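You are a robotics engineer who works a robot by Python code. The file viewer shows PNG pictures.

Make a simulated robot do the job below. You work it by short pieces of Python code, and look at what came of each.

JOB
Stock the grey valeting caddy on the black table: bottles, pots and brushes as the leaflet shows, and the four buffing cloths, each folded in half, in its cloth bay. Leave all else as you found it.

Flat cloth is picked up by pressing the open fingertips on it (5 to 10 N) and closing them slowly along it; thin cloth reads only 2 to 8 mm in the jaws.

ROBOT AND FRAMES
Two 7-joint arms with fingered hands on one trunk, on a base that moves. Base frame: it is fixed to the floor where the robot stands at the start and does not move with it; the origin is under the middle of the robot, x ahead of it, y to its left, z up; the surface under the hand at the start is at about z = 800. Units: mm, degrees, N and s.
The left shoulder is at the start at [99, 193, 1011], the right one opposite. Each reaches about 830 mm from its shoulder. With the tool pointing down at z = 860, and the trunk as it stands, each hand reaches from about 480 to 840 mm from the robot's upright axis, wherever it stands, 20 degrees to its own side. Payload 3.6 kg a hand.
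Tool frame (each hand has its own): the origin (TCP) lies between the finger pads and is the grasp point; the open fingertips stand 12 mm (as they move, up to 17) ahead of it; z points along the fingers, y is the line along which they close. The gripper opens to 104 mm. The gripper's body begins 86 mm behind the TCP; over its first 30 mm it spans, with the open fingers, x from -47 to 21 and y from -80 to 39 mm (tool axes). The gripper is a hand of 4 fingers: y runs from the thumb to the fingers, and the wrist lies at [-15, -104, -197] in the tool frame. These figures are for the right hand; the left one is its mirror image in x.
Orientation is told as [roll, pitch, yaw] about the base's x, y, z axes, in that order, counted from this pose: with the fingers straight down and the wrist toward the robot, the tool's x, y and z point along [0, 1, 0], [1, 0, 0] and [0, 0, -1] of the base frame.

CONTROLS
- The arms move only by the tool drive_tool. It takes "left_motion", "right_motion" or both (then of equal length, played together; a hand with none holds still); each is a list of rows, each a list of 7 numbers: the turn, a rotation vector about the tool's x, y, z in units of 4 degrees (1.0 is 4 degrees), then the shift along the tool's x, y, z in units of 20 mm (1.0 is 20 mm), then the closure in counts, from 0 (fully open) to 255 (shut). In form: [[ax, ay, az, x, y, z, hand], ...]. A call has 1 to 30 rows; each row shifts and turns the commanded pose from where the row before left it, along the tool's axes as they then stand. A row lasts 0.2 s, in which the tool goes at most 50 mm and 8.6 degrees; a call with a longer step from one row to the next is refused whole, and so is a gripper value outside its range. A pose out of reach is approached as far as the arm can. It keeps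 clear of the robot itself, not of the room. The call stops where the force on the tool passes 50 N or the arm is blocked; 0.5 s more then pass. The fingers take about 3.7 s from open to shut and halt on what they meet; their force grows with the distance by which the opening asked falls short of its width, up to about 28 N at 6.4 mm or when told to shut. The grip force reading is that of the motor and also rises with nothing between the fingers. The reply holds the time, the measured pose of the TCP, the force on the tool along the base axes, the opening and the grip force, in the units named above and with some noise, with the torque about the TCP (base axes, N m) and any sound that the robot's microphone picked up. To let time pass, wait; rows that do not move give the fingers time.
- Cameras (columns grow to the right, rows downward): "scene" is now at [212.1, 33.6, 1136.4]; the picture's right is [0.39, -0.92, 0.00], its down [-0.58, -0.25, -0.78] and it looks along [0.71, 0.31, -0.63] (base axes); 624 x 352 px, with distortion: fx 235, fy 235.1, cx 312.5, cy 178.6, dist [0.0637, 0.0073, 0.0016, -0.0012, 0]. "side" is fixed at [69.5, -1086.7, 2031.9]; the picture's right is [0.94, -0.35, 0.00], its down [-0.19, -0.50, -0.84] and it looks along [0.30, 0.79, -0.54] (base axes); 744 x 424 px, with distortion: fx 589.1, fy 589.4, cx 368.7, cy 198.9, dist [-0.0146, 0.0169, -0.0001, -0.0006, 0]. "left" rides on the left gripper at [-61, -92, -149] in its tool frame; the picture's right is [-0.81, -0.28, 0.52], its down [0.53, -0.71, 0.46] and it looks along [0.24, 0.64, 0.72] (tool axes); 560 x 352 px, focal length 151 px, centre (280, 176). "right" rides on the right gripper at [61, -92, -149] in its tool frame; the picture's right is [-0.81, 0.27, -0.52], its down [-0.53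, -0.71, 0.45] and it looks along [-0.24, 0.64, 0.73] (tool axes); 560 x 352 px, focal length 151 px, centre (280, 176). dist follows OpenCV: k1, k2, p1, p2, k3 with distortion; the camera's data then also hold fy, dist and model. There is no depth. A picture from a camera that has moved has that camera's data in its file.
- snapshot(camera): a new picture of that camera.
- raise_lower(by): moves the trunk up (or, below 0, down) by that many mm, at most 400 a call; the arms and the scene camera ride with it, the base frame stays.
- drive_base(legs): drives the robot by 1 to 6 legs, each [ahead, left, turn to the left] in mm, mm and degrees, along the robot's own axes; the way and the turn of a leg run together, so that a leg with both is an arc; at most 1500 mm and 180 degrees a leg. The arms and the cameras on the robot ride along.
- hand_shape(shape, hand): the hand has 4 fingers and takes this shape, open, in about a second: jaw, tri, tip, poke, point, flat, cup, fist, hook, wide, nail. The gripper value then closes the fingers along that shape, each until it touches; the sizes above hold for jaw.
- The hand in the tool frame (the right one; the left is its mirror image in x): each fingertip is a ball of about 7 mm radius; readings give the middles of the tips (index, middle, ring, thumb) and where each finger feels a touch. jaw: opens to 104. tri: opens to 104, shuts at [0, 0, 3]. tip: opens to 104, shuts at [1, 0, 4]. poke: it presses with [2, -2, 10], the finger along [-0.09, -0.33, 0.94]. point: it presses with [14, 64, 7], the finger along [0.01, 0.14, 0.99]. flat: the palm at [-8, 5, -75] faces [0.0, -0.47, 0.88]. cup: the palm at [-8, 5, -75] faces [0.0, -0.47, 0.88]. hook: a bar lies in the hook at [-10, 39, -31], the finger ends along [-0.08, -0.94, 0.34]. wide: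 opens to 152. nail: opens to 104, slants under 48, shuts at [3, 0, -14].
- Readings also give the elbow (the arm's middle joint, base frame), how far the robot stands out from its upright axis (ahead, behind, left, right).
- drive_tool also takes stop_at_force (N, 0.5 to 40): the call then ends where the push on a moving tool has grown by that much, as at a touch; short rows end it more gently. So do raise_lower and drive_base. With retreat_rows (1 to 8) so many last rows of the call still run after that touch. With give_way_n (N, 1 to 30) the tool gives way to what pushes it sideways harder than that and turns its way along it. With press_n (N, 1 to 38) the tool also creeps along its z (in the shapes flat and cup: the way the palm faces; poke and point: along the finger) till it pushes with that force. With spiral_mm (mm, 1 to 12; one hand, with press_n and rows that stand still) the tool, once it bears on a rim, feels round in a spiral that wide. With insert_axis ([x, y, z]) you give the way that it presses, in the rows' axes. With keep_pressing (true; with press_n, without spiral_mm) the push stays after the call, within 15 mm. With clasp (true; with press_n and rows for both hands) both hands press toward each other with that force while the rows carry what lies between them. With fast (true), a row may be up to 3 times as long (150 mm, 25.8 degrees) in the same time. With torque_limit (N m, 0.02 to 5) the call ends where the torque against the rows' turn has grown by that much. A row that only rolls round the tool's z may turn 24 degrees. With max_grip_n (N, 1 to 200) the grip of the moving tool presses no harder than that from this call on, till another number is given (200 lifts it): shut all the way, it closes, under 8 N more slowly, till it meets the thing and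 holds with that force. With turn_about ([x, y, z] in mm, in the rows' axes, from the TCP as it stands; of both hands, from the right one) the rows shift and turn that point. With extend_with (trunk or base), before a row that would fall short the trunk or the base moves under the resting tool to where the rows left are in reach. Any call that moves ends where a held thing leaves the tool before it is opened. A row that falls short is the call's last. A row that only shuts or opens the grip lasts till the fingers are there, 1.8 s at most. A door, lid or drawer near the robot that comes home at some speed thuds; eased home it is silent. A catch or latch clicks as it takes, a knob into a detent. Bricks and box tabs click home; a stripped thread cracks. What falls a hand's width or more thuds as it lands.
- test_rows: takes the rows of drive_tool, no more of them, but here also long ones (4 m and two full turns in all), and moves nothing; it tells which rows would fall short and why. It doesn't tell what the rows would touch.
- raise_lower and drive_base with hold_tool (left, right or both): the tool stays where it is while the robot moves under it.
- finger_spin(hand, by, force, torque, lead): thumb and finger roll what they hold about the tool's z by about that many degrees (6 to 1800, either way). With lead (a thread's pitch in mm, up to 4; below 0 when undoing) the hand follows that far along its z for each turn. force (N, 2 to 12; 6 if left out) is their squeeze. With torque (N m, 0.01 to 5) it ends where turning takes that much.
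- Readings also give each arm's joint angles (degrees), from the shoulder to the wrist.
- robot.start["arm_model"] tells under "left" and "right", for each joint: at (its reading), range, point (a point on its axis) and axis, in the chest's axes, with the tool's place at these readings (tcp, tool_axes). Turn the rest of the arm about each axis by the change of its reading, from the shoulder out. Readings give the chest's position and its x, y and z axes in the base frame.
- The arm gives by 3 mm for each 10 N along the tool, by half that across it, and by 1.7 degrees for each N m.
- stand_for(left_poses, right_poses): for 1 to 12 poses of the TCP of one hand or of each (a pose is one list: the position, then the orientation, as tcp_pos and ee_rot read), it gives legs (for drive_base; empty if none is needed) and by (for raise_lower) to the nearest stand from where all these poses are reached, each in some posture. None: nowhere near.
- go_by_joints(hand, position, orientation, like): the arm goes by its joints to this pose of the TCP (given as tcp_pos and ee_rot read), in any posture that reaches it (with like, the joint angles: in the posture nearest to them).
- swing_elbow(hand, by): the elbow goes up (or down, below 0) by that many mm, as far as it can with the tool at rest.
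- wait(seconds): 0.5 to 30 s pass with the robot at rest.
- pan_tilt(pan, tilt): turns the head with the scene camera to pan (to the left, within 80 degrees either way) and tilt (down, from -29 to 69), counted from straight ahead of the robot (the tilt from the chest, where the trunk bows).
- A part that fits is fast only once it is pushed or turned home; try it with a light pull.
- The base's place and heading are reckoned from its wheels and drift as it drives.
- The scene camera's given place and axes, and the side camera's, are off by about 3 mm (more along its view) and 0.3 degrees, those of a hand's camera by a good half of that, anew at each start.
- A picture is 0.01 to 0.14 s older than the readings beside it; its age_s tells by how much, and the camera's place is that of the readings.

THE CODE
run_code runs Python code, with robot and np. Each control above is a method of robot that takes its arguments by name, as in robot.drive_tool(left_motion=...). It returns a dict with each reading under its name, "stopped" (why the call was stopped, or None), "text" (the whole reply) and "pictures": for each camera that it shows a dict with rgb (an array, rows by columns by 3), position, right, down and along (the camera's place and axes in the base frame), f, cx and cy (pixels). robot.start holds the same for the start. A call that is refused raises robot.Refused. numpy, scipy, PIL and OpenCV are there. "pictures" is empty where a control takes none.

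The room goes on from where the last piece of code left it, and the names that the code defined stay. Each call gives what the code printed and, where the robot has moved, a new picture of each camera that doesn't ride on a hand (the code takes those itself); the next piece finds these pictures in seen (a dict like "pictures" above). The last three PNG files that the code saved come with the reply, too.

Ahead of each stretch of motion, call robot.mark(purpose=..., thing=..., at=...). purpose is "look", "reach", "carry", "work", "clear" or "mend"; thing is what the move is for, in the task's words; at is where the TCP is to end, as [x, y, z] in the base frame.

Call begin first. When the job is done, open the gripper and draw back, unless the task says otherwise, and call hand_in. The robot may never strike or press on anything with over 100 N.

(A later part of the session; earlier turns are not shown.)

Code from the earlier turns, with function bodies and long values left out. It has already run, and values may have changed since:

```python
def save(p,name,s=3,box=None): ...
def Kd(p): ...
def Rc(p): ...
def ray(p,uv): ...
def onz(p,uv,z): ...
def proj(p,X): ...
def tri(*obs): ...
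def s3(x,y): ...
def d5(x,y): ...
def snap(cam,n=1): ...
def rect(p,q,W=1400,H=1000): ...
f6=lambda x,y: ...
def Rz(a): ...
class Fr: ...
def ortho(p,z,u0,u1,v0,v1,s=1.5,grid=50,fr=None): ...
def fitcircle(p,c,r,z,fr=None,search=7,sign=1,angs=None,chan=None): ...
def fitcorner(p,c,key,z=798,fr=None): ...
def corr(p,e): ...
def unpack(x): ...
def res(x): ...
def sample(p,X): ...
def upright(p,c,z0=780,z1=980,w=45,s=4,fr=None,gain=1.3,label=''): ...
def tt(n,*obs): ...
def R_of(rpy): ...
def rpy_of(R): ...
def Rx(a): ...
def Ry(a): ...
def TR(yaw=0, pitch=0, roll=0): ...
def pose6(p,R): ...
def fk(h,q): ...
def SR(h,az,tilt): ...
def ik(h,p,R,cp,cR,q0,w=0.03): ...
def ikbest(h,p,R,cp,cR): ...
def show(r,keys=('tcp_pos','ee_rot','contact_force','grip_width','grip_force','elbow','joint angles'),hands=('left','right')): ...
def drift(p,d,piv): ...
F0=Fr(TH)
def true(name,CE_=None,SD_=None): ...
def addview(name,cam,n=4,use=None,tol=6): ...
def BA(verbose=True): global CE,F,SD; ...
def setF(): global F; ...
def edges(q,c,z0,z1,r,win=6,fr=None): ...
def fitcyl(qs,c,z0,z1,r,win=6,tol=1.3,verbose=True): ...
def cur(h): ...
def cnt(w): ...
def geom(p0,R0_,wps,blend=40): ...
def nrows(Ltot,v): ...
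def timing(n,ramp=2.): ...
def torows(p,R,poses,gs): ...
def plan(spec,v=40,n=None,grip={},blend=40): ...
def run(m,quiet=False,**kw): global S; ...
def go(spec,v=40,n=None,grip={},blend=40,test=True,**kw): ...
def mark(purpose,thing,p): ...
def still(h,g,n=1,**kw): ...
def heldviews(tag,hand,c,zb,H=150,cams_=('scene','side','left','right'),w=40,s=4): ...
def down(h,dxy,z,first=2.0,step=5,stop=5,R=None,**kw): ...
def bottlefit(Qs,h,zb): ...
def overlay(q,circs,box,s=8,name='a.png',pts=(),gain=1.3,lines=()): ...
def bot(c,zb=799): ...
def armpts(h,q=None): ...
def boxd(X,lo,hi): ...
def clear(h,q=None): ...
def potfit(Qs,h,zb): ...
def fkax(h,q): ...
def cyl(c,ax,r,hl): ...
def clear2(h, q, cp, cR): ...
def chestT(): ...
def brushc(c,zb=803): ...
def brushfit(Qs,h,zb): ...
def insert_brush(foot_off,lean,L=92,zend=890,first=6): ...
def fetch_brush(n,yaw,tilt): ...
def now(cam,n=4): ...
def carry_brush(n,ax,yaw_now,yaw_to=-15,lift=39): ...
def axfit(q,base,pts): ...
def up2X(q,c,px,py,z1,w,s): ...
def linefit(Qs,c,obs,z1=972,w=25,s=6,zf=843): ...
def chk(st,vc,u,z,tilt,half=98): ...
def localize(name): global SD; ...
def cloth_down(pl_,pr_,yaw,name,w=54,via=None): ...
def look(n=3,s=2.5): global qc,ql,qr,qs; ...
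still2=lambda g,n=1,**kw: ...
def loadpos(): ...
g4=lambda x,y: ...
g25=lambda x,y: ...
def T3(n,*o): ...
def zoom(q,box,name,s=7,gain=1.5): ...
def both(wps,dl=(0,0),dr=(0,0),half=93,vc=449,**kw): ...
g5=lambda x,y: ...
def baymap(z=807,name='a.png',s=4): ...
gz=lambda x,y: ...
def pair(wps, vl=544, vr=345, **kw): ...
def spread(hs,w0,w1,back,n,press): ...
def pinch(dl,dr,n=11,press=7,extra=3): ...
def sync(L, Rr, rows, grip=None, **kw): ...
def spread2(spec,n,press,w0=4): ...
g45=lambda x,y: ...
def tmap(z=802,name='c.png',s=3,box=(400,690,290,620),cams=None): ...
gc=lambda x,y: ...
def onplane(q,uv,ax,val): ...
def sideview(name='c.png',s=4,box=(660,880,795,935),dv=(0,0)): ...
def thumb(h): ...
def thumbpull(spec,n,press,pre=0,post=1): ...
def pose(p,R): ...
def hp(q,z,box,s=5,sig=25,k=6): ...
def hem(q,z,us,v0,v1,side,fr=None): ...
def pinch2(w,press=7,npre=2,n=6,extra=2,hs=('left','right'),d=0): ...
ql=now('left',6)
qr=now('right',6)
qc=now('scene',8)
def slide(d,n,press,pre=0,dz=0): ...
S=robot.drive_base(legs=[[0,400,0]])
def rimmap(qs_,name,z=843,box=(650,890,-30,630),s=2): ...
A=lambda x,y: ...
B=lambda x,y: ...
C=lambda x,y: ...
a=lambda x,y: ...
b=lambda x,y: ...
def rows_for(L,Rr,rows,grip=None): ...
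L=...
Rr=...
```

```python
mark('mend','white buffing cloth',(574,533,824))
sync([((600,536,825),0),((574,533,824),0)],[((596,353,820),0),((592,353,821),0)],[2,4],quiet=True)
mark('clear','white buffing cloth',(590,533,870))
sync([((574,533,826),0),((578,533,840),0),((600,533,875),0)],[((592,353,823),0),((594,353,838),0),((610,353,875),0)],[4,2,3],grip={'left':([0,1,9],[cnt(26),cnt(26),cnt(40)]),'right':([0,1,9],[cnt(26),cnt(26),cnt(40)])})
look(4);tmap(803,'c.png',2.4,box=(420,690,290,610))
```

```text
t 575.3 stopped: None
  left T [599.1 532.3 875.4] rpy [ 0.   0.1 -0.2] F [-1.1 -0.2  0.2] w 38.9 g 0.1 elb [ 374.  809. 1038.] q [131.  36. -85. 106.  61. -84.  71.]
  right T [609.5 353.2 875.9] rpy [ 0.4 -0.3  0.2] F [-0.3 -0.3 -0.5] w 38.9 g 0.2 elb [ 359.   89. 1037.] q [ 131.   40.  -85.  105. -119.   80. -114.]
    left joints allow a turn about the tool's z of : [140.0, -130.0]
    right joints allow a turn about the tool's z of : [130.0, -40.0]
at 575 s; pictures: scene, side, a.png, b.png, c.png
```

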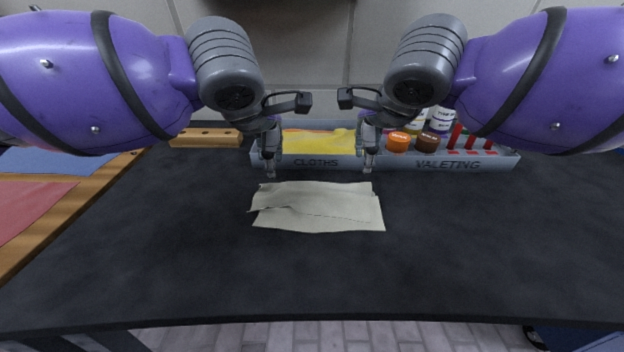

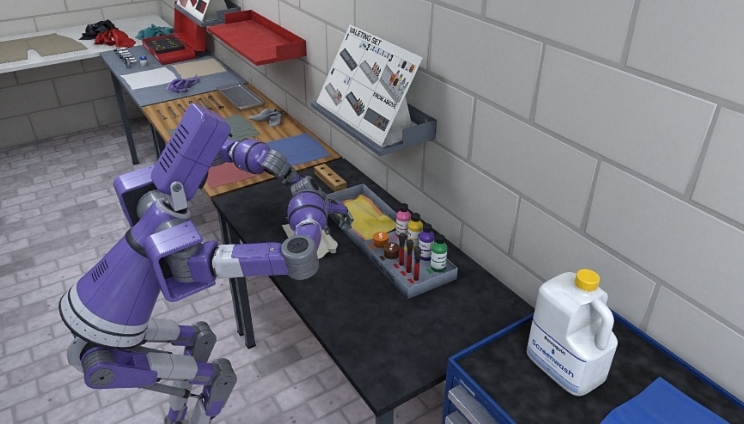

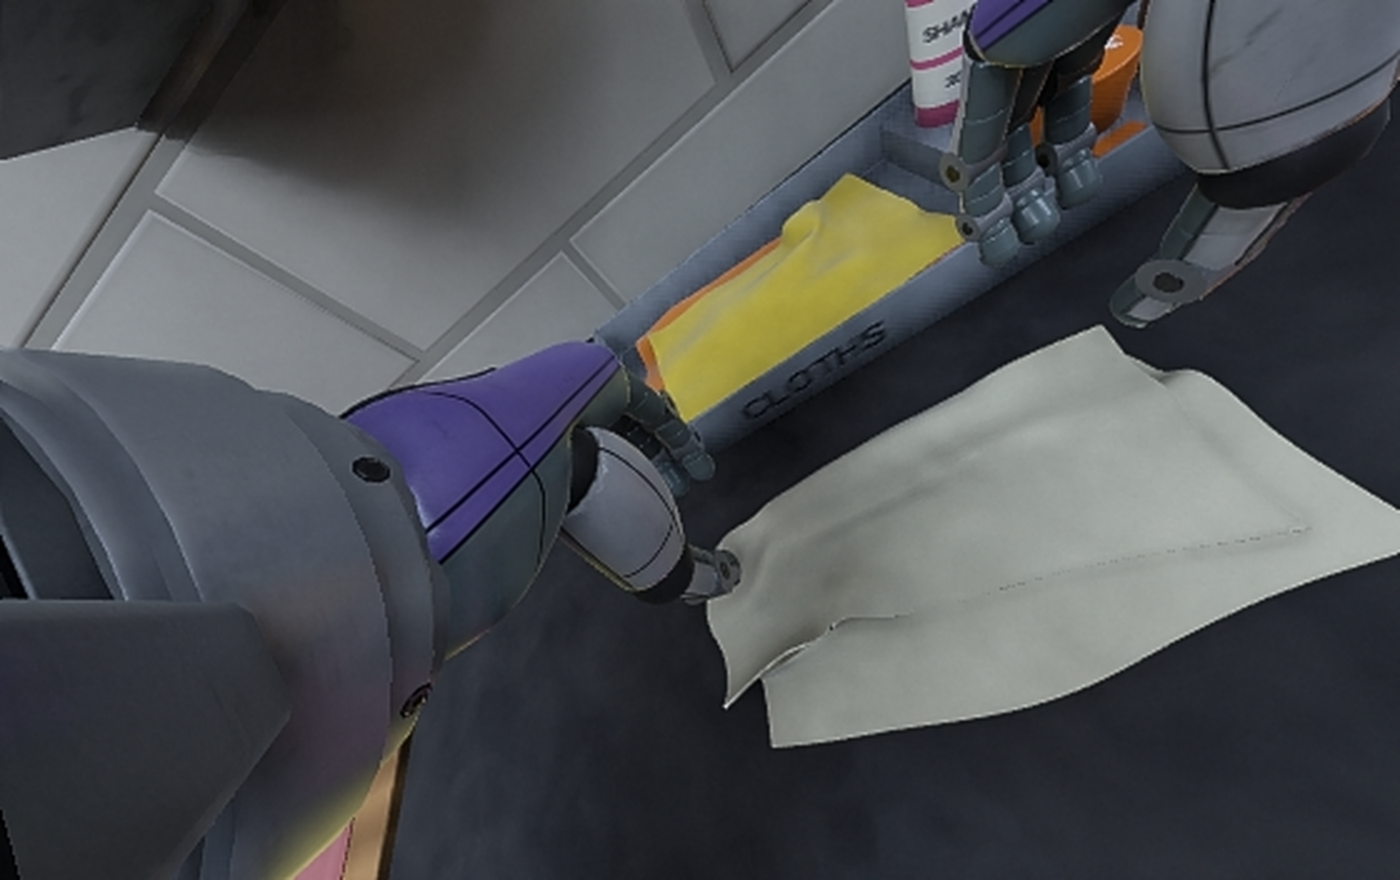

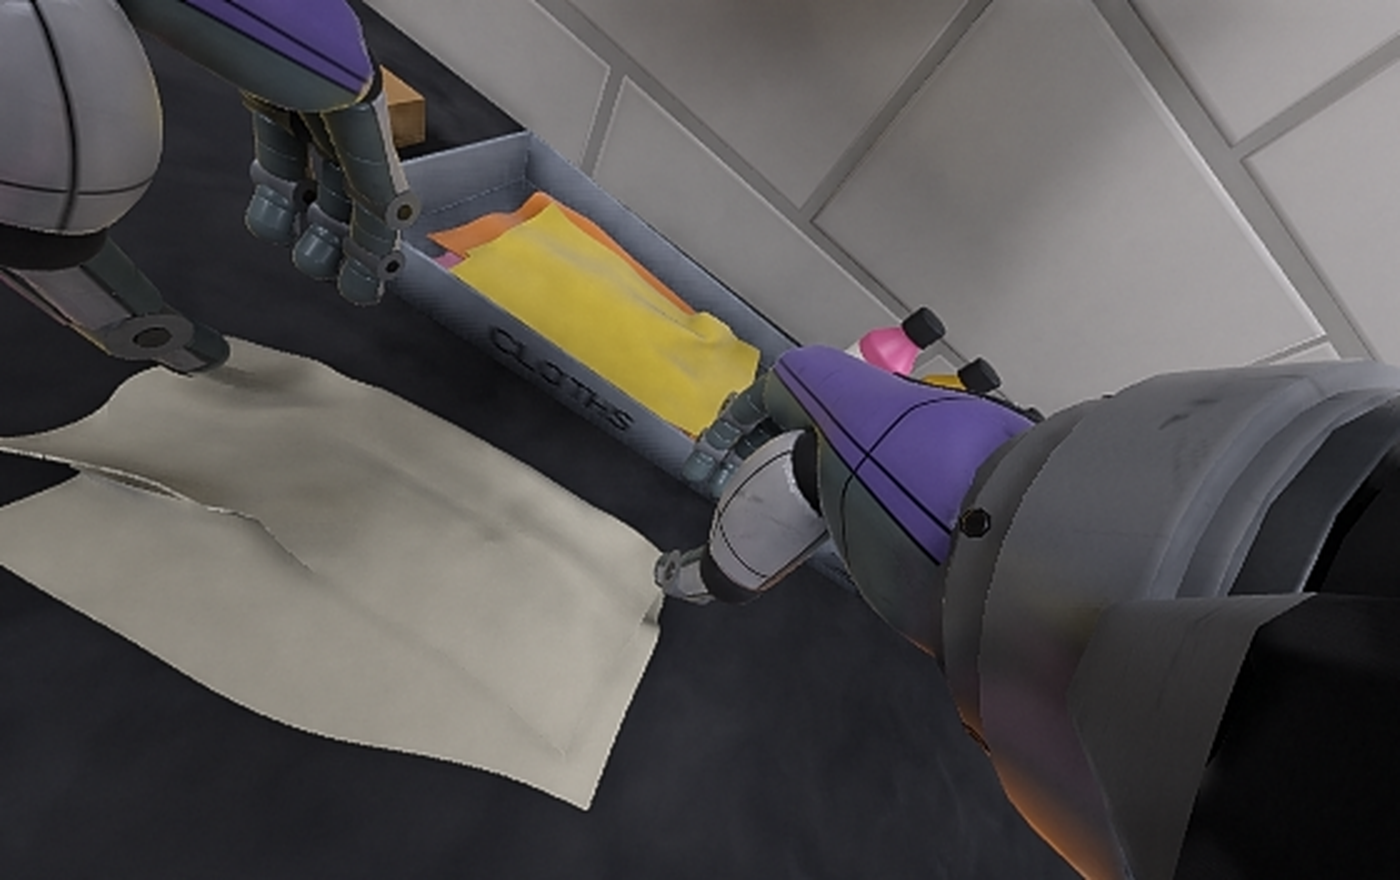

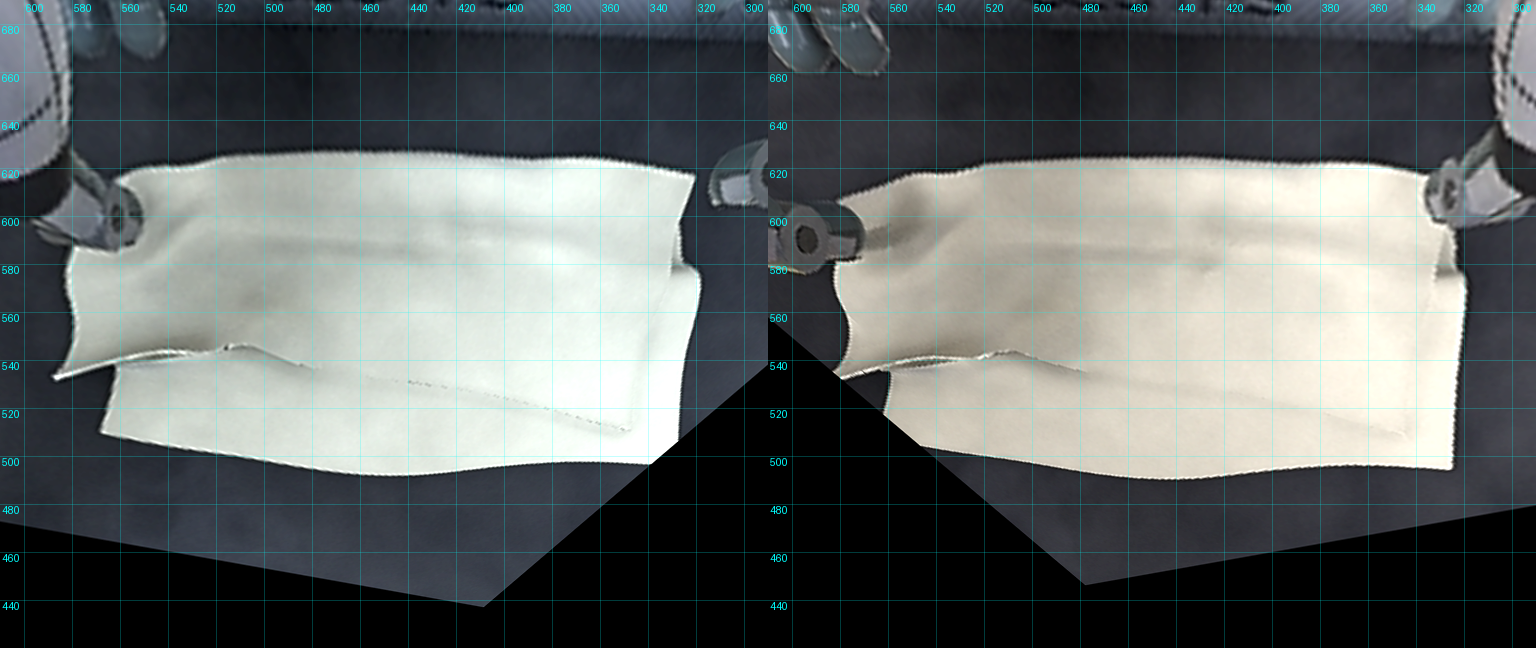

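```python
mark('mend','yellow buffing cloth',(795,530,895))
sync([((690,531,895),3),((795,530,895),8)],[((695,355,895),3),((795,358,895),8)],[4,5])
look(6);baymap(815,'c.png',3)
```

```text
t 577.6 stopped: None
  left T [794.9 530.9 894.9] rpy [-0.  -8.1 -0. ] F [-0.9 -0.   0.4] w 39.1 g 0.0 elb [ 414.  687. 1036.] q [130.  12. -82.  47.  58. -62.  40.]
  right T [795.  358.1 894.5] rpy [-0.3 -8.1  0.1] F [-0.5 -0.5 -0.6] w 38.9 g 0.0 elb [ 410.  212. 1039.] q [ 130.   15.  -84.   49. -119.   60. -141.]
    left joints allow a turn about the tool's z of : [40.0, -30.0]
    right joints allow a turn about the tool's z of : [40.0, -20.0]
at 578 s; pictures: scene, side, a.png, b.png, c.png
```

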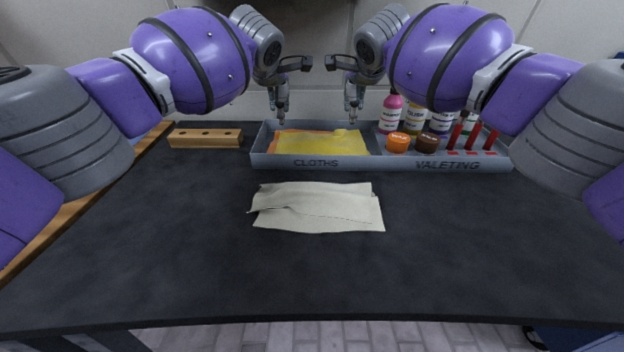

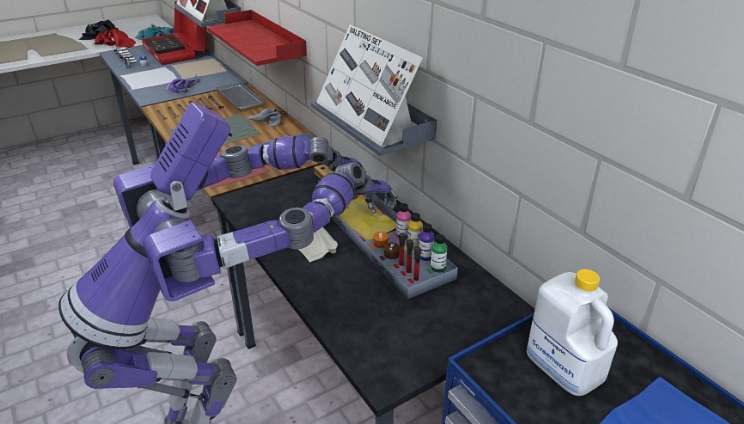

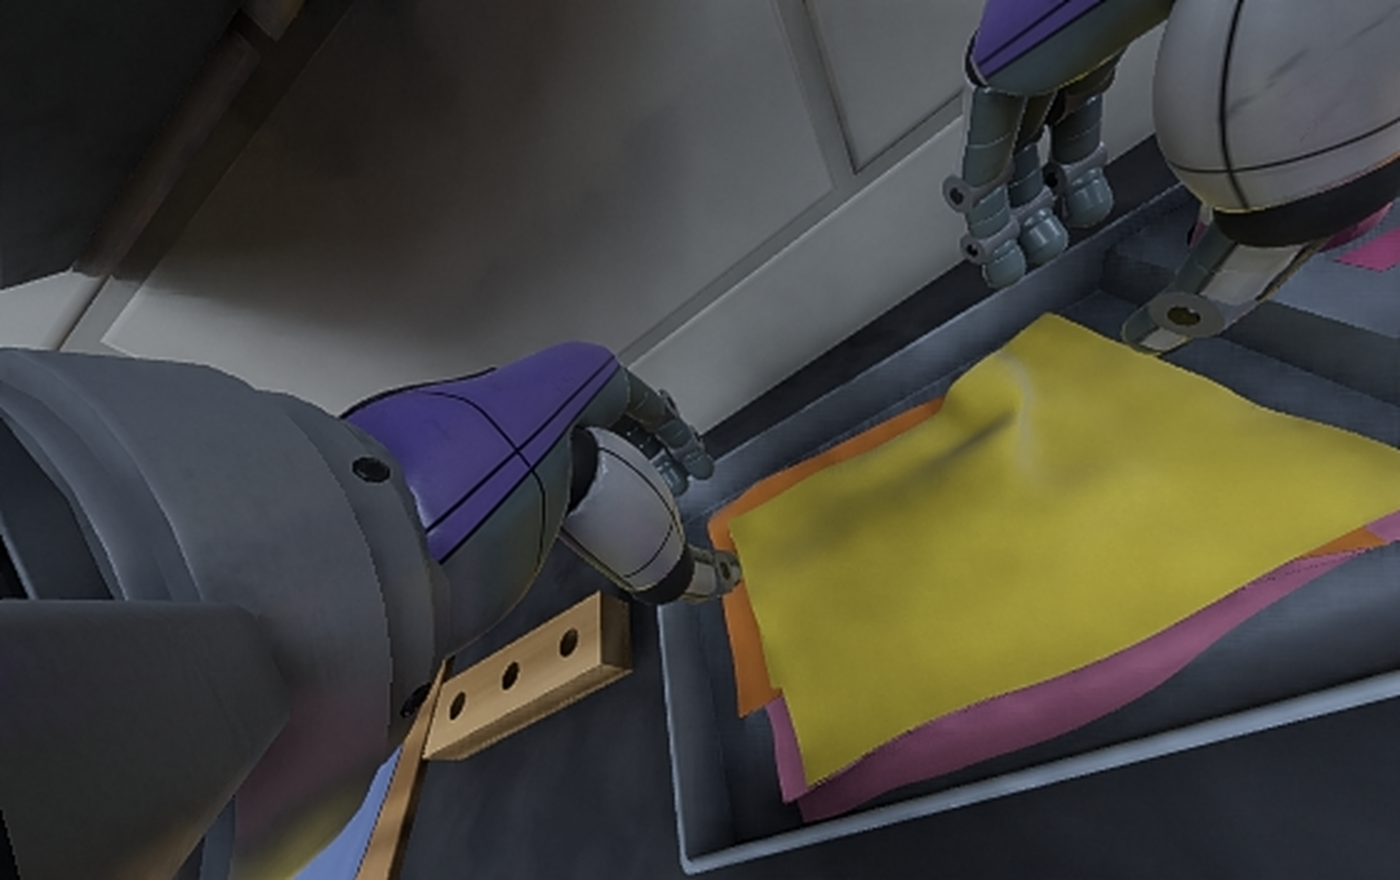

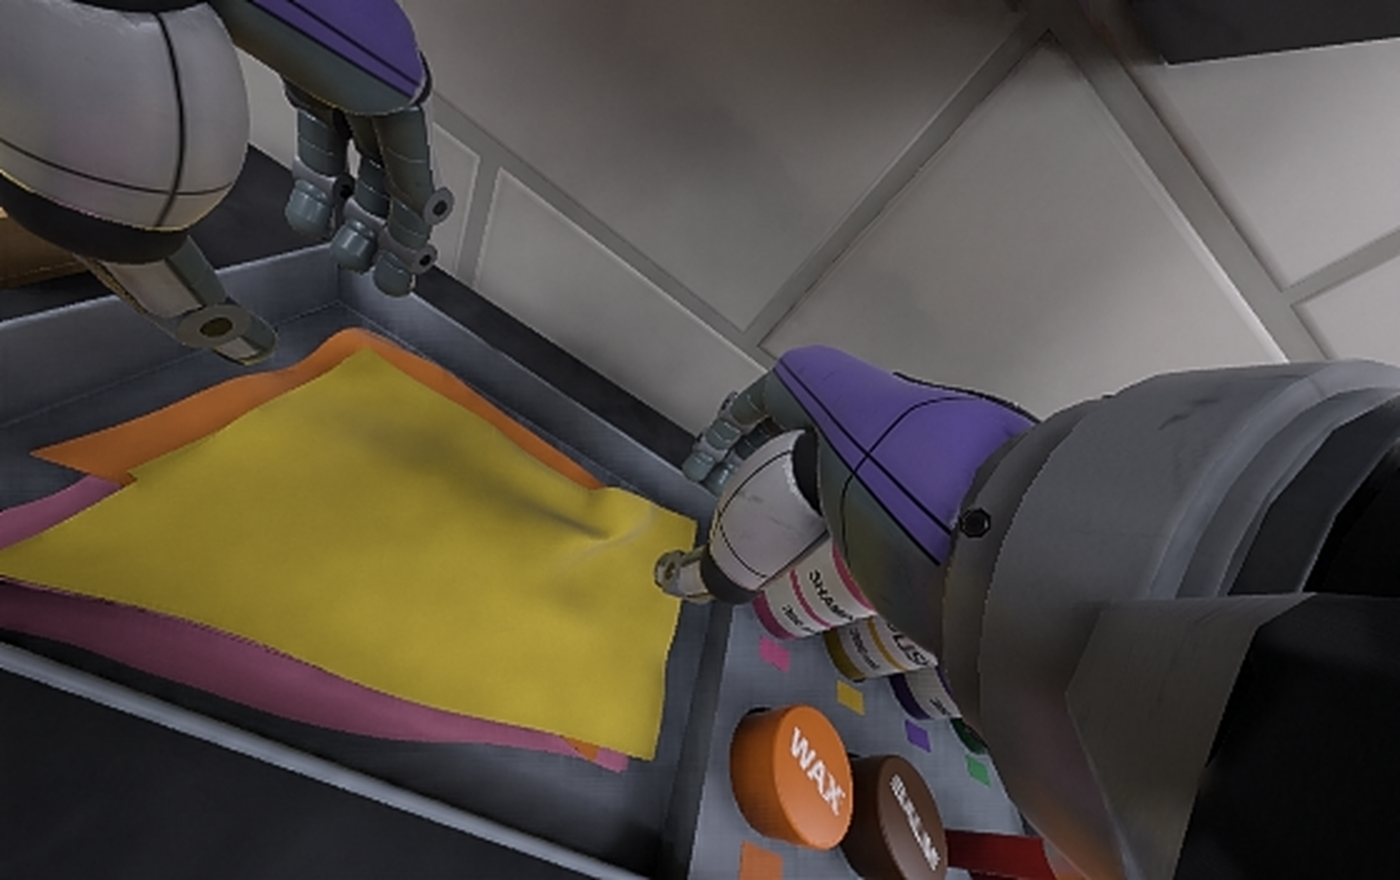

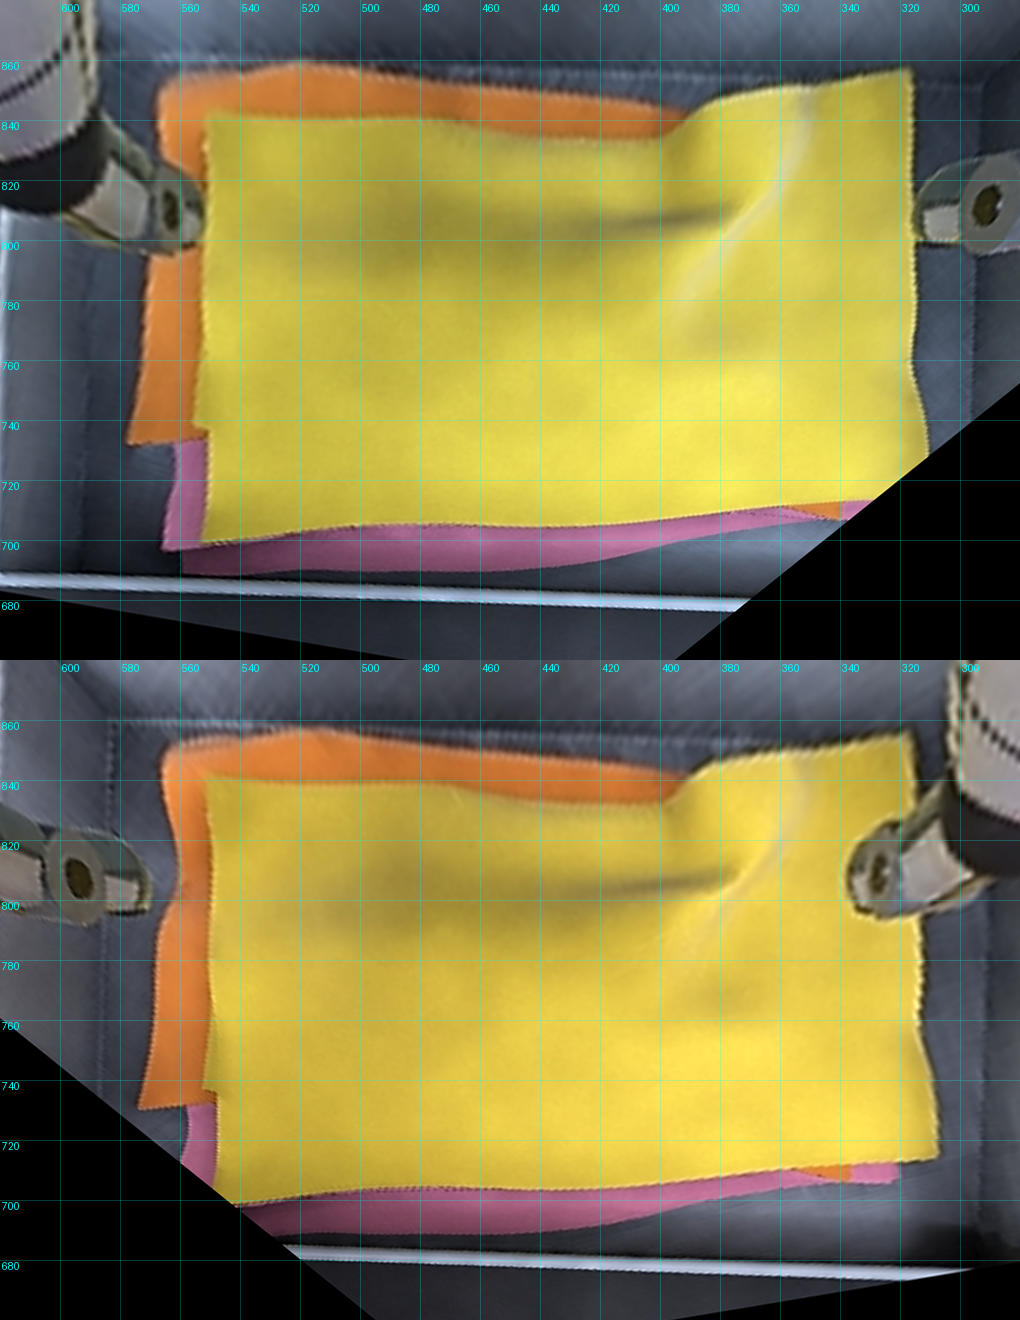

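```python
a=lambda x,y:(ql,(x/2.5-.5,y/2.5-.5));b=lambda x,y:(qr,(x/2.5-.5,y/2.5-.5))
T3('Y foldL',a(730,519),b(367,347))
T3('Y foldR',a(1048,313),b(696,521))
T3('notch',a(944,398),b(600,489))
T3('wrinkle tip',a(1012,416),b(606,537))
T3('Y botL',a(772,689),b(128,471))
T3('O nearL',a(740,717),b(30,454))
T3('floor FL',a(690,500),b(340,300))
zoom(ql,(340,110,480,210),'a.png',9,1.8);zoom(qr,(110,120,300,240),'b.png',7,1.8);zoom(qc,(255,110,385,165),'c.png',10,1.6)
```

```text
Y foldL [833.2 543.6 827.7] [array([0.2, 0.4]), array([ 0.3, -0.4])]
Y foldR [852.9 319.6 818.7] [array([0.1, 0.1]), array([ 0. , -0.1])]
notch [834.3 394.  821.5] [array([0.7, 0.8]), array([ 0.4, -0.8])]
wrinkle tip [810. 375. 812.] [array([0.1, 0.1]), array([ 0.1, -0.1])]
Y botL [741.2 561.4 800.5] [array([0.1, 0.2]), array([ 0.3, -0.2])]
O nearL [734.7 585.  799.4] [array([0.3, 0.9]), array([ 1.5, -0.9])]
floor FL [822.7 545.9 869.4] [array([2.5, 2.5]), array([ 1.5, -4.3])]
at 578 s; pictures: a.png, b.png, c.png
```

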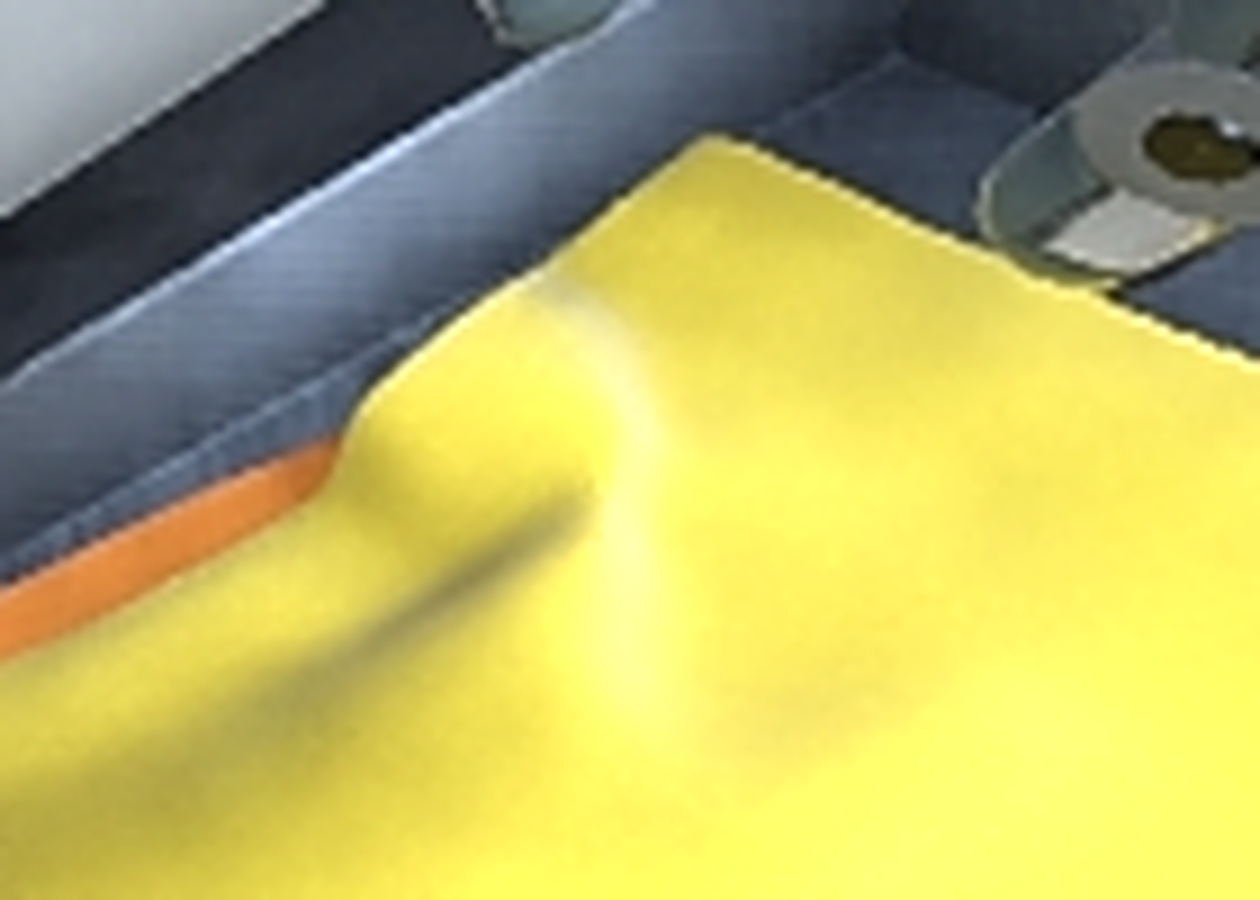

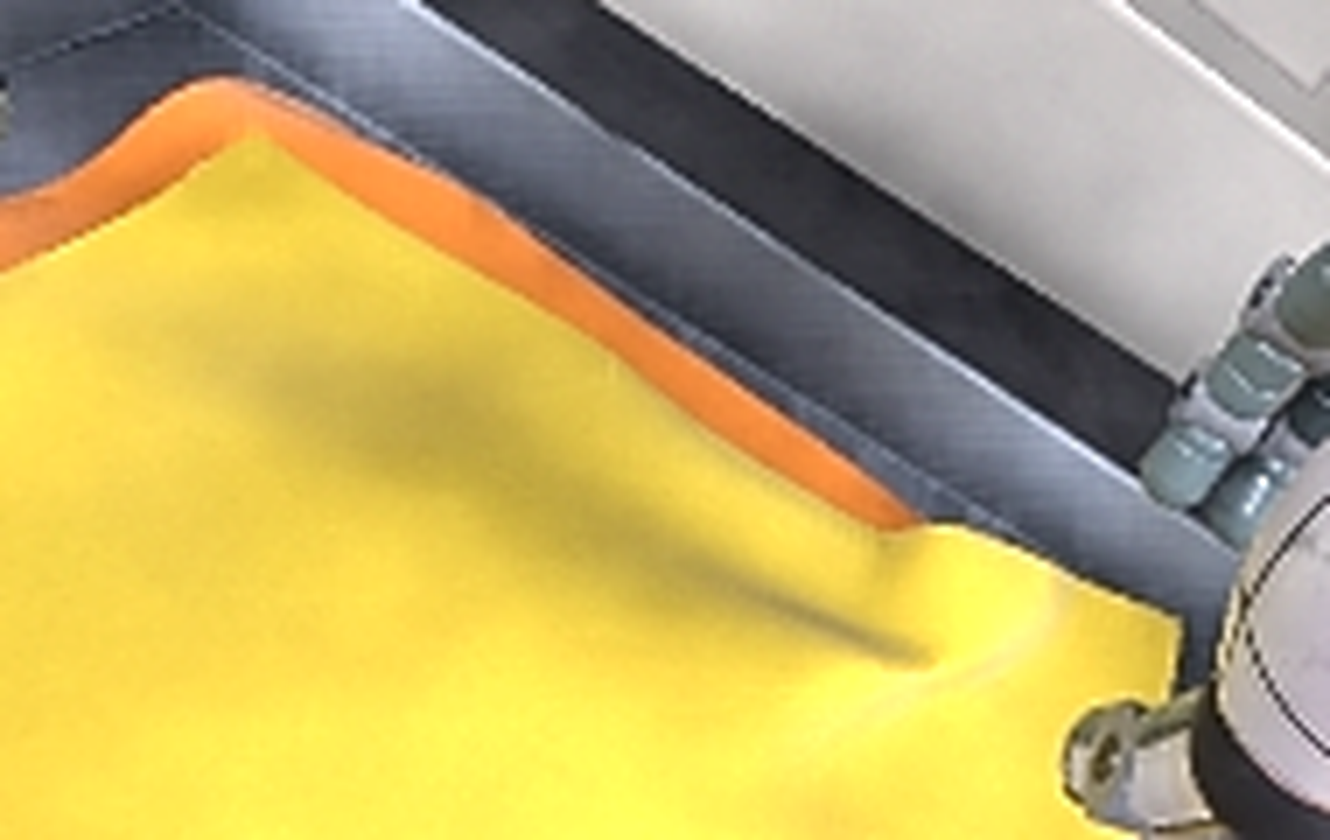

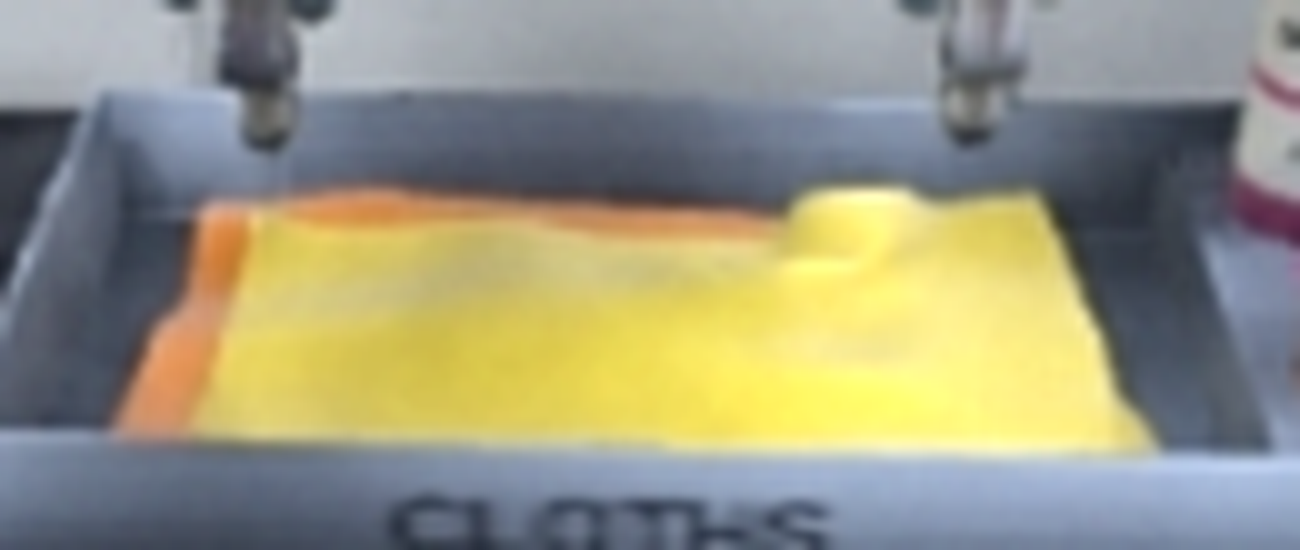

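```python
C=lambda x,y:(qc,(255+x/10-.5,110+y/10-.5));A=lambda x,y:(ql,(340+x/9-.5,110+y/9-.5));B=lambda x,y:(qr,(110+x/7-.5,120+y/7-.5))
print(F0.t(np.array(qc['position'])),F0.t(np.array(ql['position'])),F0.t(np.array(qr['position'])))
for nm,pt in(('bump top',(850,187)),('bump base',(830,264)),('fold R',(1032,193)),('fold 400',(760,238)),('fold 470',(520,222)),('fold 520',(350,229)),('orange 520',(370,188)),('orange 420',(700,208)),('far rim',(850,100))):
    print(nm,[onplane(*C(*pt),0,u).round(0).tolist() for u in(812,825,838,850,864)])
for nm,o in(('bump far ql',A(440,340)),('bump far qr',B(990,538)),('fold470 qr',B(600,350)),('orange520',B(440,175))):
    print(nm,[onplane(*o,2,z).round(0).tolist() for z in(815,822,829,836)])
for u,t in((826,5),(826,8),(830,10),(834,14)):
    print(u,t,robot.test_rows(**rows_for([(cur('left')[0],8)],[((u,372,828),t)],[4]))['text'][:120].replace('\n',' '))
print(S['stands out'],S['right_fingertips'])
```

```text
[ 221.3  457.2 1141.6] [ 683.6  469.8 1027.9] [ 681.7  418.3 1031.3]
bump top [[812.0, 380.0, 842.0], [825.0, 379.0, 836.0], [838.0, 377.0, 829.0], [850.0, 376.0, 823.0], [864.0, 374.0, 816.0]]
bump base [[812.0, 384.0, 818.0], [825.0, 383.0, 811.0], [838.0, 381.0, 804.0], [850.0, 380.0, 798.0], [864.0, 378.0, 790.0]]
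fold R [[812.0, 330.0, 840.0], [825.0, 327.0, 833.0], [838.0, 325.0, 827.0], [850.0, 322.0, 821.0], [864.0, 319.0, 813.0]]
fold 400 [[812.0, 404.0, 827.0], [825.0, 403.0, 820.0], [838.0, 402.0, 813.0], [850.0, 401.0, 806.0], [864.0, 400.0, 799.0]]
fold 470 [[812.0, 471.0, 832.0], [825.0, 472.0, 825.0], [838.0, 472.0, 818.0], [850.0, 472.0, 812.0], [864.0, 473.0, 805.0]]
fold 520 [[812.0, 519.0, 830.0], [825.0, 520.0, 823.0], [838.0, 521.0, 816.0], [850.0, 523.0, 810.0], [864.0, 524.0, 802.0]]
orange 520 [[812.0, 512.0, 842.0], [825.0, 514.0, 836.0], [838.0, 515.0, 829.0], [850.0, 516.0, 823.0], [864.0, 517.0, 816.0]]
orange 420 [[812.0, 421.0, 836.0], [825.0, 421.0, 829.0], [838.0, 420.0, 822.0], [850.0, 419.0, 816.0], [864.0, 418.0, 809.0]]
far rim [[812.0, 382.0, 868.0], [825.0, 381.0, 861.0], [838.0, 379.0, 855.0], [850.0, 378.0, 850.0], [864.0, 376.0, 843.0]]
bump far ql [[849.0, 368.0, 815.0], [843.0, 371.0, 822.0], [838.0, 375.0, 829.0], [832.0, 378.0, 836.0]]
bump far qr [[847.0, 375.0, 815.0], [842.0, 376.0, 822.0], [836.0, 377.0, 829.0], [831.0, 379.0, 836.0]]
fold470 qr [[837.0, 473.0, 815.0], [832.0, 471.0, 822.0], [827.0, 469.0, 829.0], [822.0, 467.0, 836.0]]
orange520 [[856.0, 523.0, 815.0], [851.0, 520.0, 822.0], [845.0, 517.0, 829.0], [840.0, 513.0, 836.0]]
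826 5 right hand would fall short: row 4 (row 4: the arm is stretched; short by 12.0 mm and 0.0 degrees; the last pose is in r
826 8 every row is in reach left fingertips at the last pose, as now bent (base frame): [[700.0, 677.0, 895.0], [697.0, 694.0,
830 10 every row is in reach left fingertips at the last pose, as now bent (base frame): [[700.0, 677.0, 895.0], [697.0, 694.0,
834 14 every row is in reach left fingertips at the last pose, as now bent (base frame): [[700.0, 677.0, 895.0], [697.0, 694.0,
[850.0, 290.0, 300.0, 320.0] [[5.7, 27.0, 4.1], [-11.2, 27.5, 3.6], [-28.4, 27.7, -0.3], [0.0, -28.3, 2.9]]
at 578 s; pictures: scene, side
```

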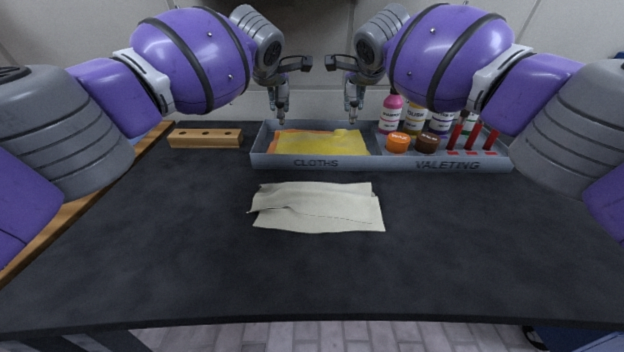

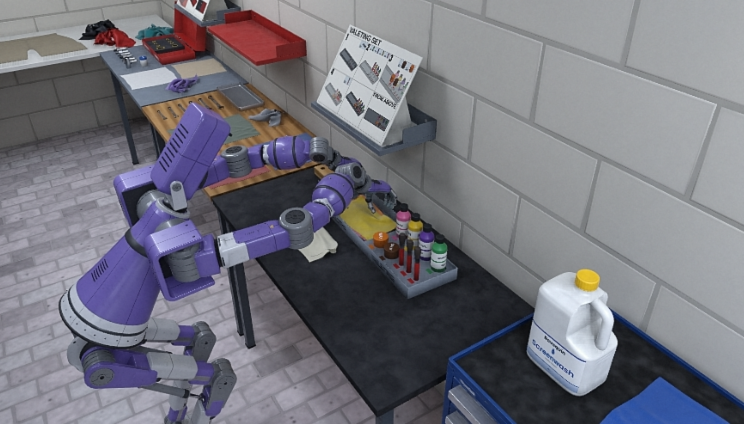

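```python
sideview('c.png',4,box=(700,900,870,1010),dv=(-10,10))
for h in('left','right'): print(cur(h)[0])
```

```text
[794.9 530.9 894.9]
[795.  358.1 894.5]
at 578 s; pictures: c.png
```

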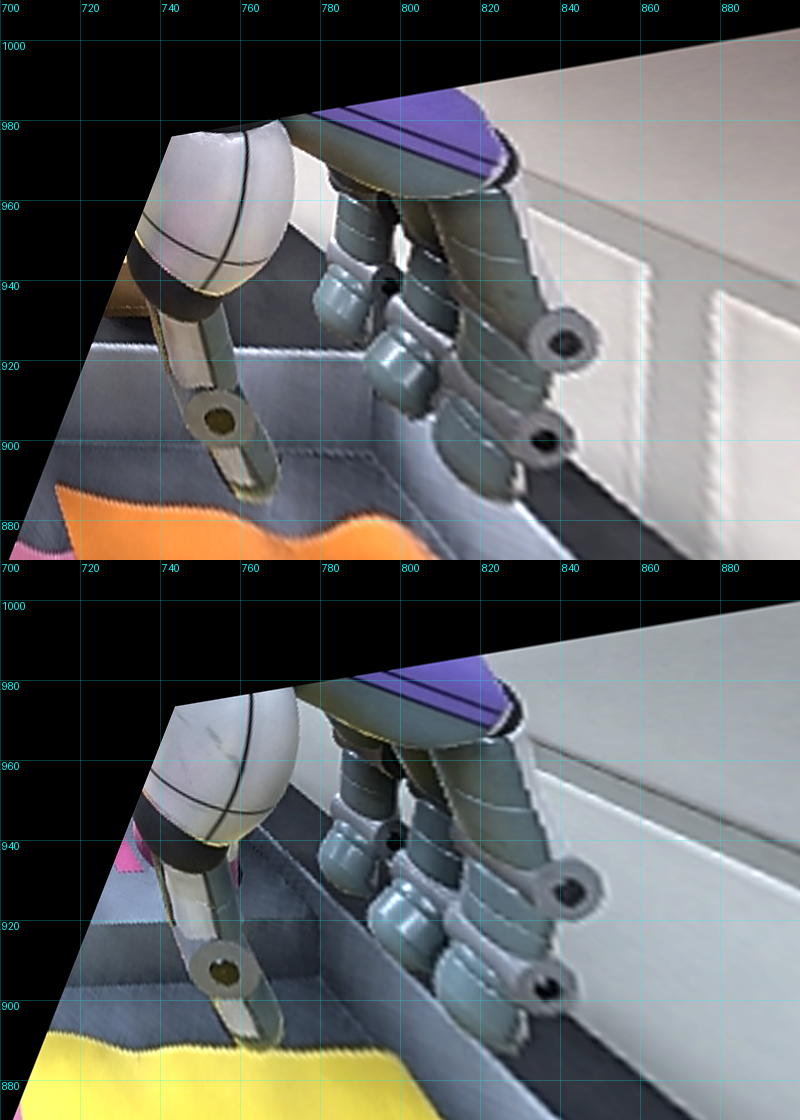

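```python
mark('mend','yellow buffing cloth',(749,319,842))
spec={'left':[((725,525,890),TR(0,-2),0)],'right':[((752,324,880),TR(17,-5),20),((749,319,845),TR(19,-4.5),0)]}
print(robot.test_rows(**plan(spec,n=7))['text'][:300])
go(spec,n=7)
look(5)
def tips(h):
    p,R=cur(h);return (p+np.array(S[h+'_fingertips'])@R.T).round(1)
print(tips('right'))
tmap(806,'c.png',5,box=(670,830,260,400))
```

```text
every row is in reach
left fingertips at the last pose, as now bent (base frame): [[633.0, 658.0, 887.0], [630.0, 674.0, 887.0], [627.0, 691.0, 890.0], [578.0, 652.0, 886.0]]
right fingertips at the last pose, as now bent (base frame): [[689.0, 480.0, 843.0], [698.0, 465.0, 843.0], [707.0, 451.0, 84
t 579.4 stopped: None
  left T [725.9 525.3 890.8] rpy [-0.1 -2.2  0.3] F [-1.  -0.3  0.5] w 39.1 g 0.0 elb [ 404.  735. 1040.] q [131.  21. -84.  69.  61. -73.  52.]
  right T [748.4 319.1 844.9] rpy [ 0.  -4.4 19.1] F [-0.3 -0.  -0.4] w 38.9 g 0.0 elb [ 384.  133. 1006.] q [ 124.   30.  -80.   64. -107.   56. -163.]
    left joints allow a turn about the tool's z of : [70.0, -60.0]
    right joints allow a turn about the tool's z of : [90.0, 0.0]
[[772.3 333.4 842.9]
 [778.2 317.6 843.4]
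 [783.7 301.3 847.3]
 [721.9 310.  839.8]]
at 579 s; pictures: scene, side, a.png, b.png, c.png
```

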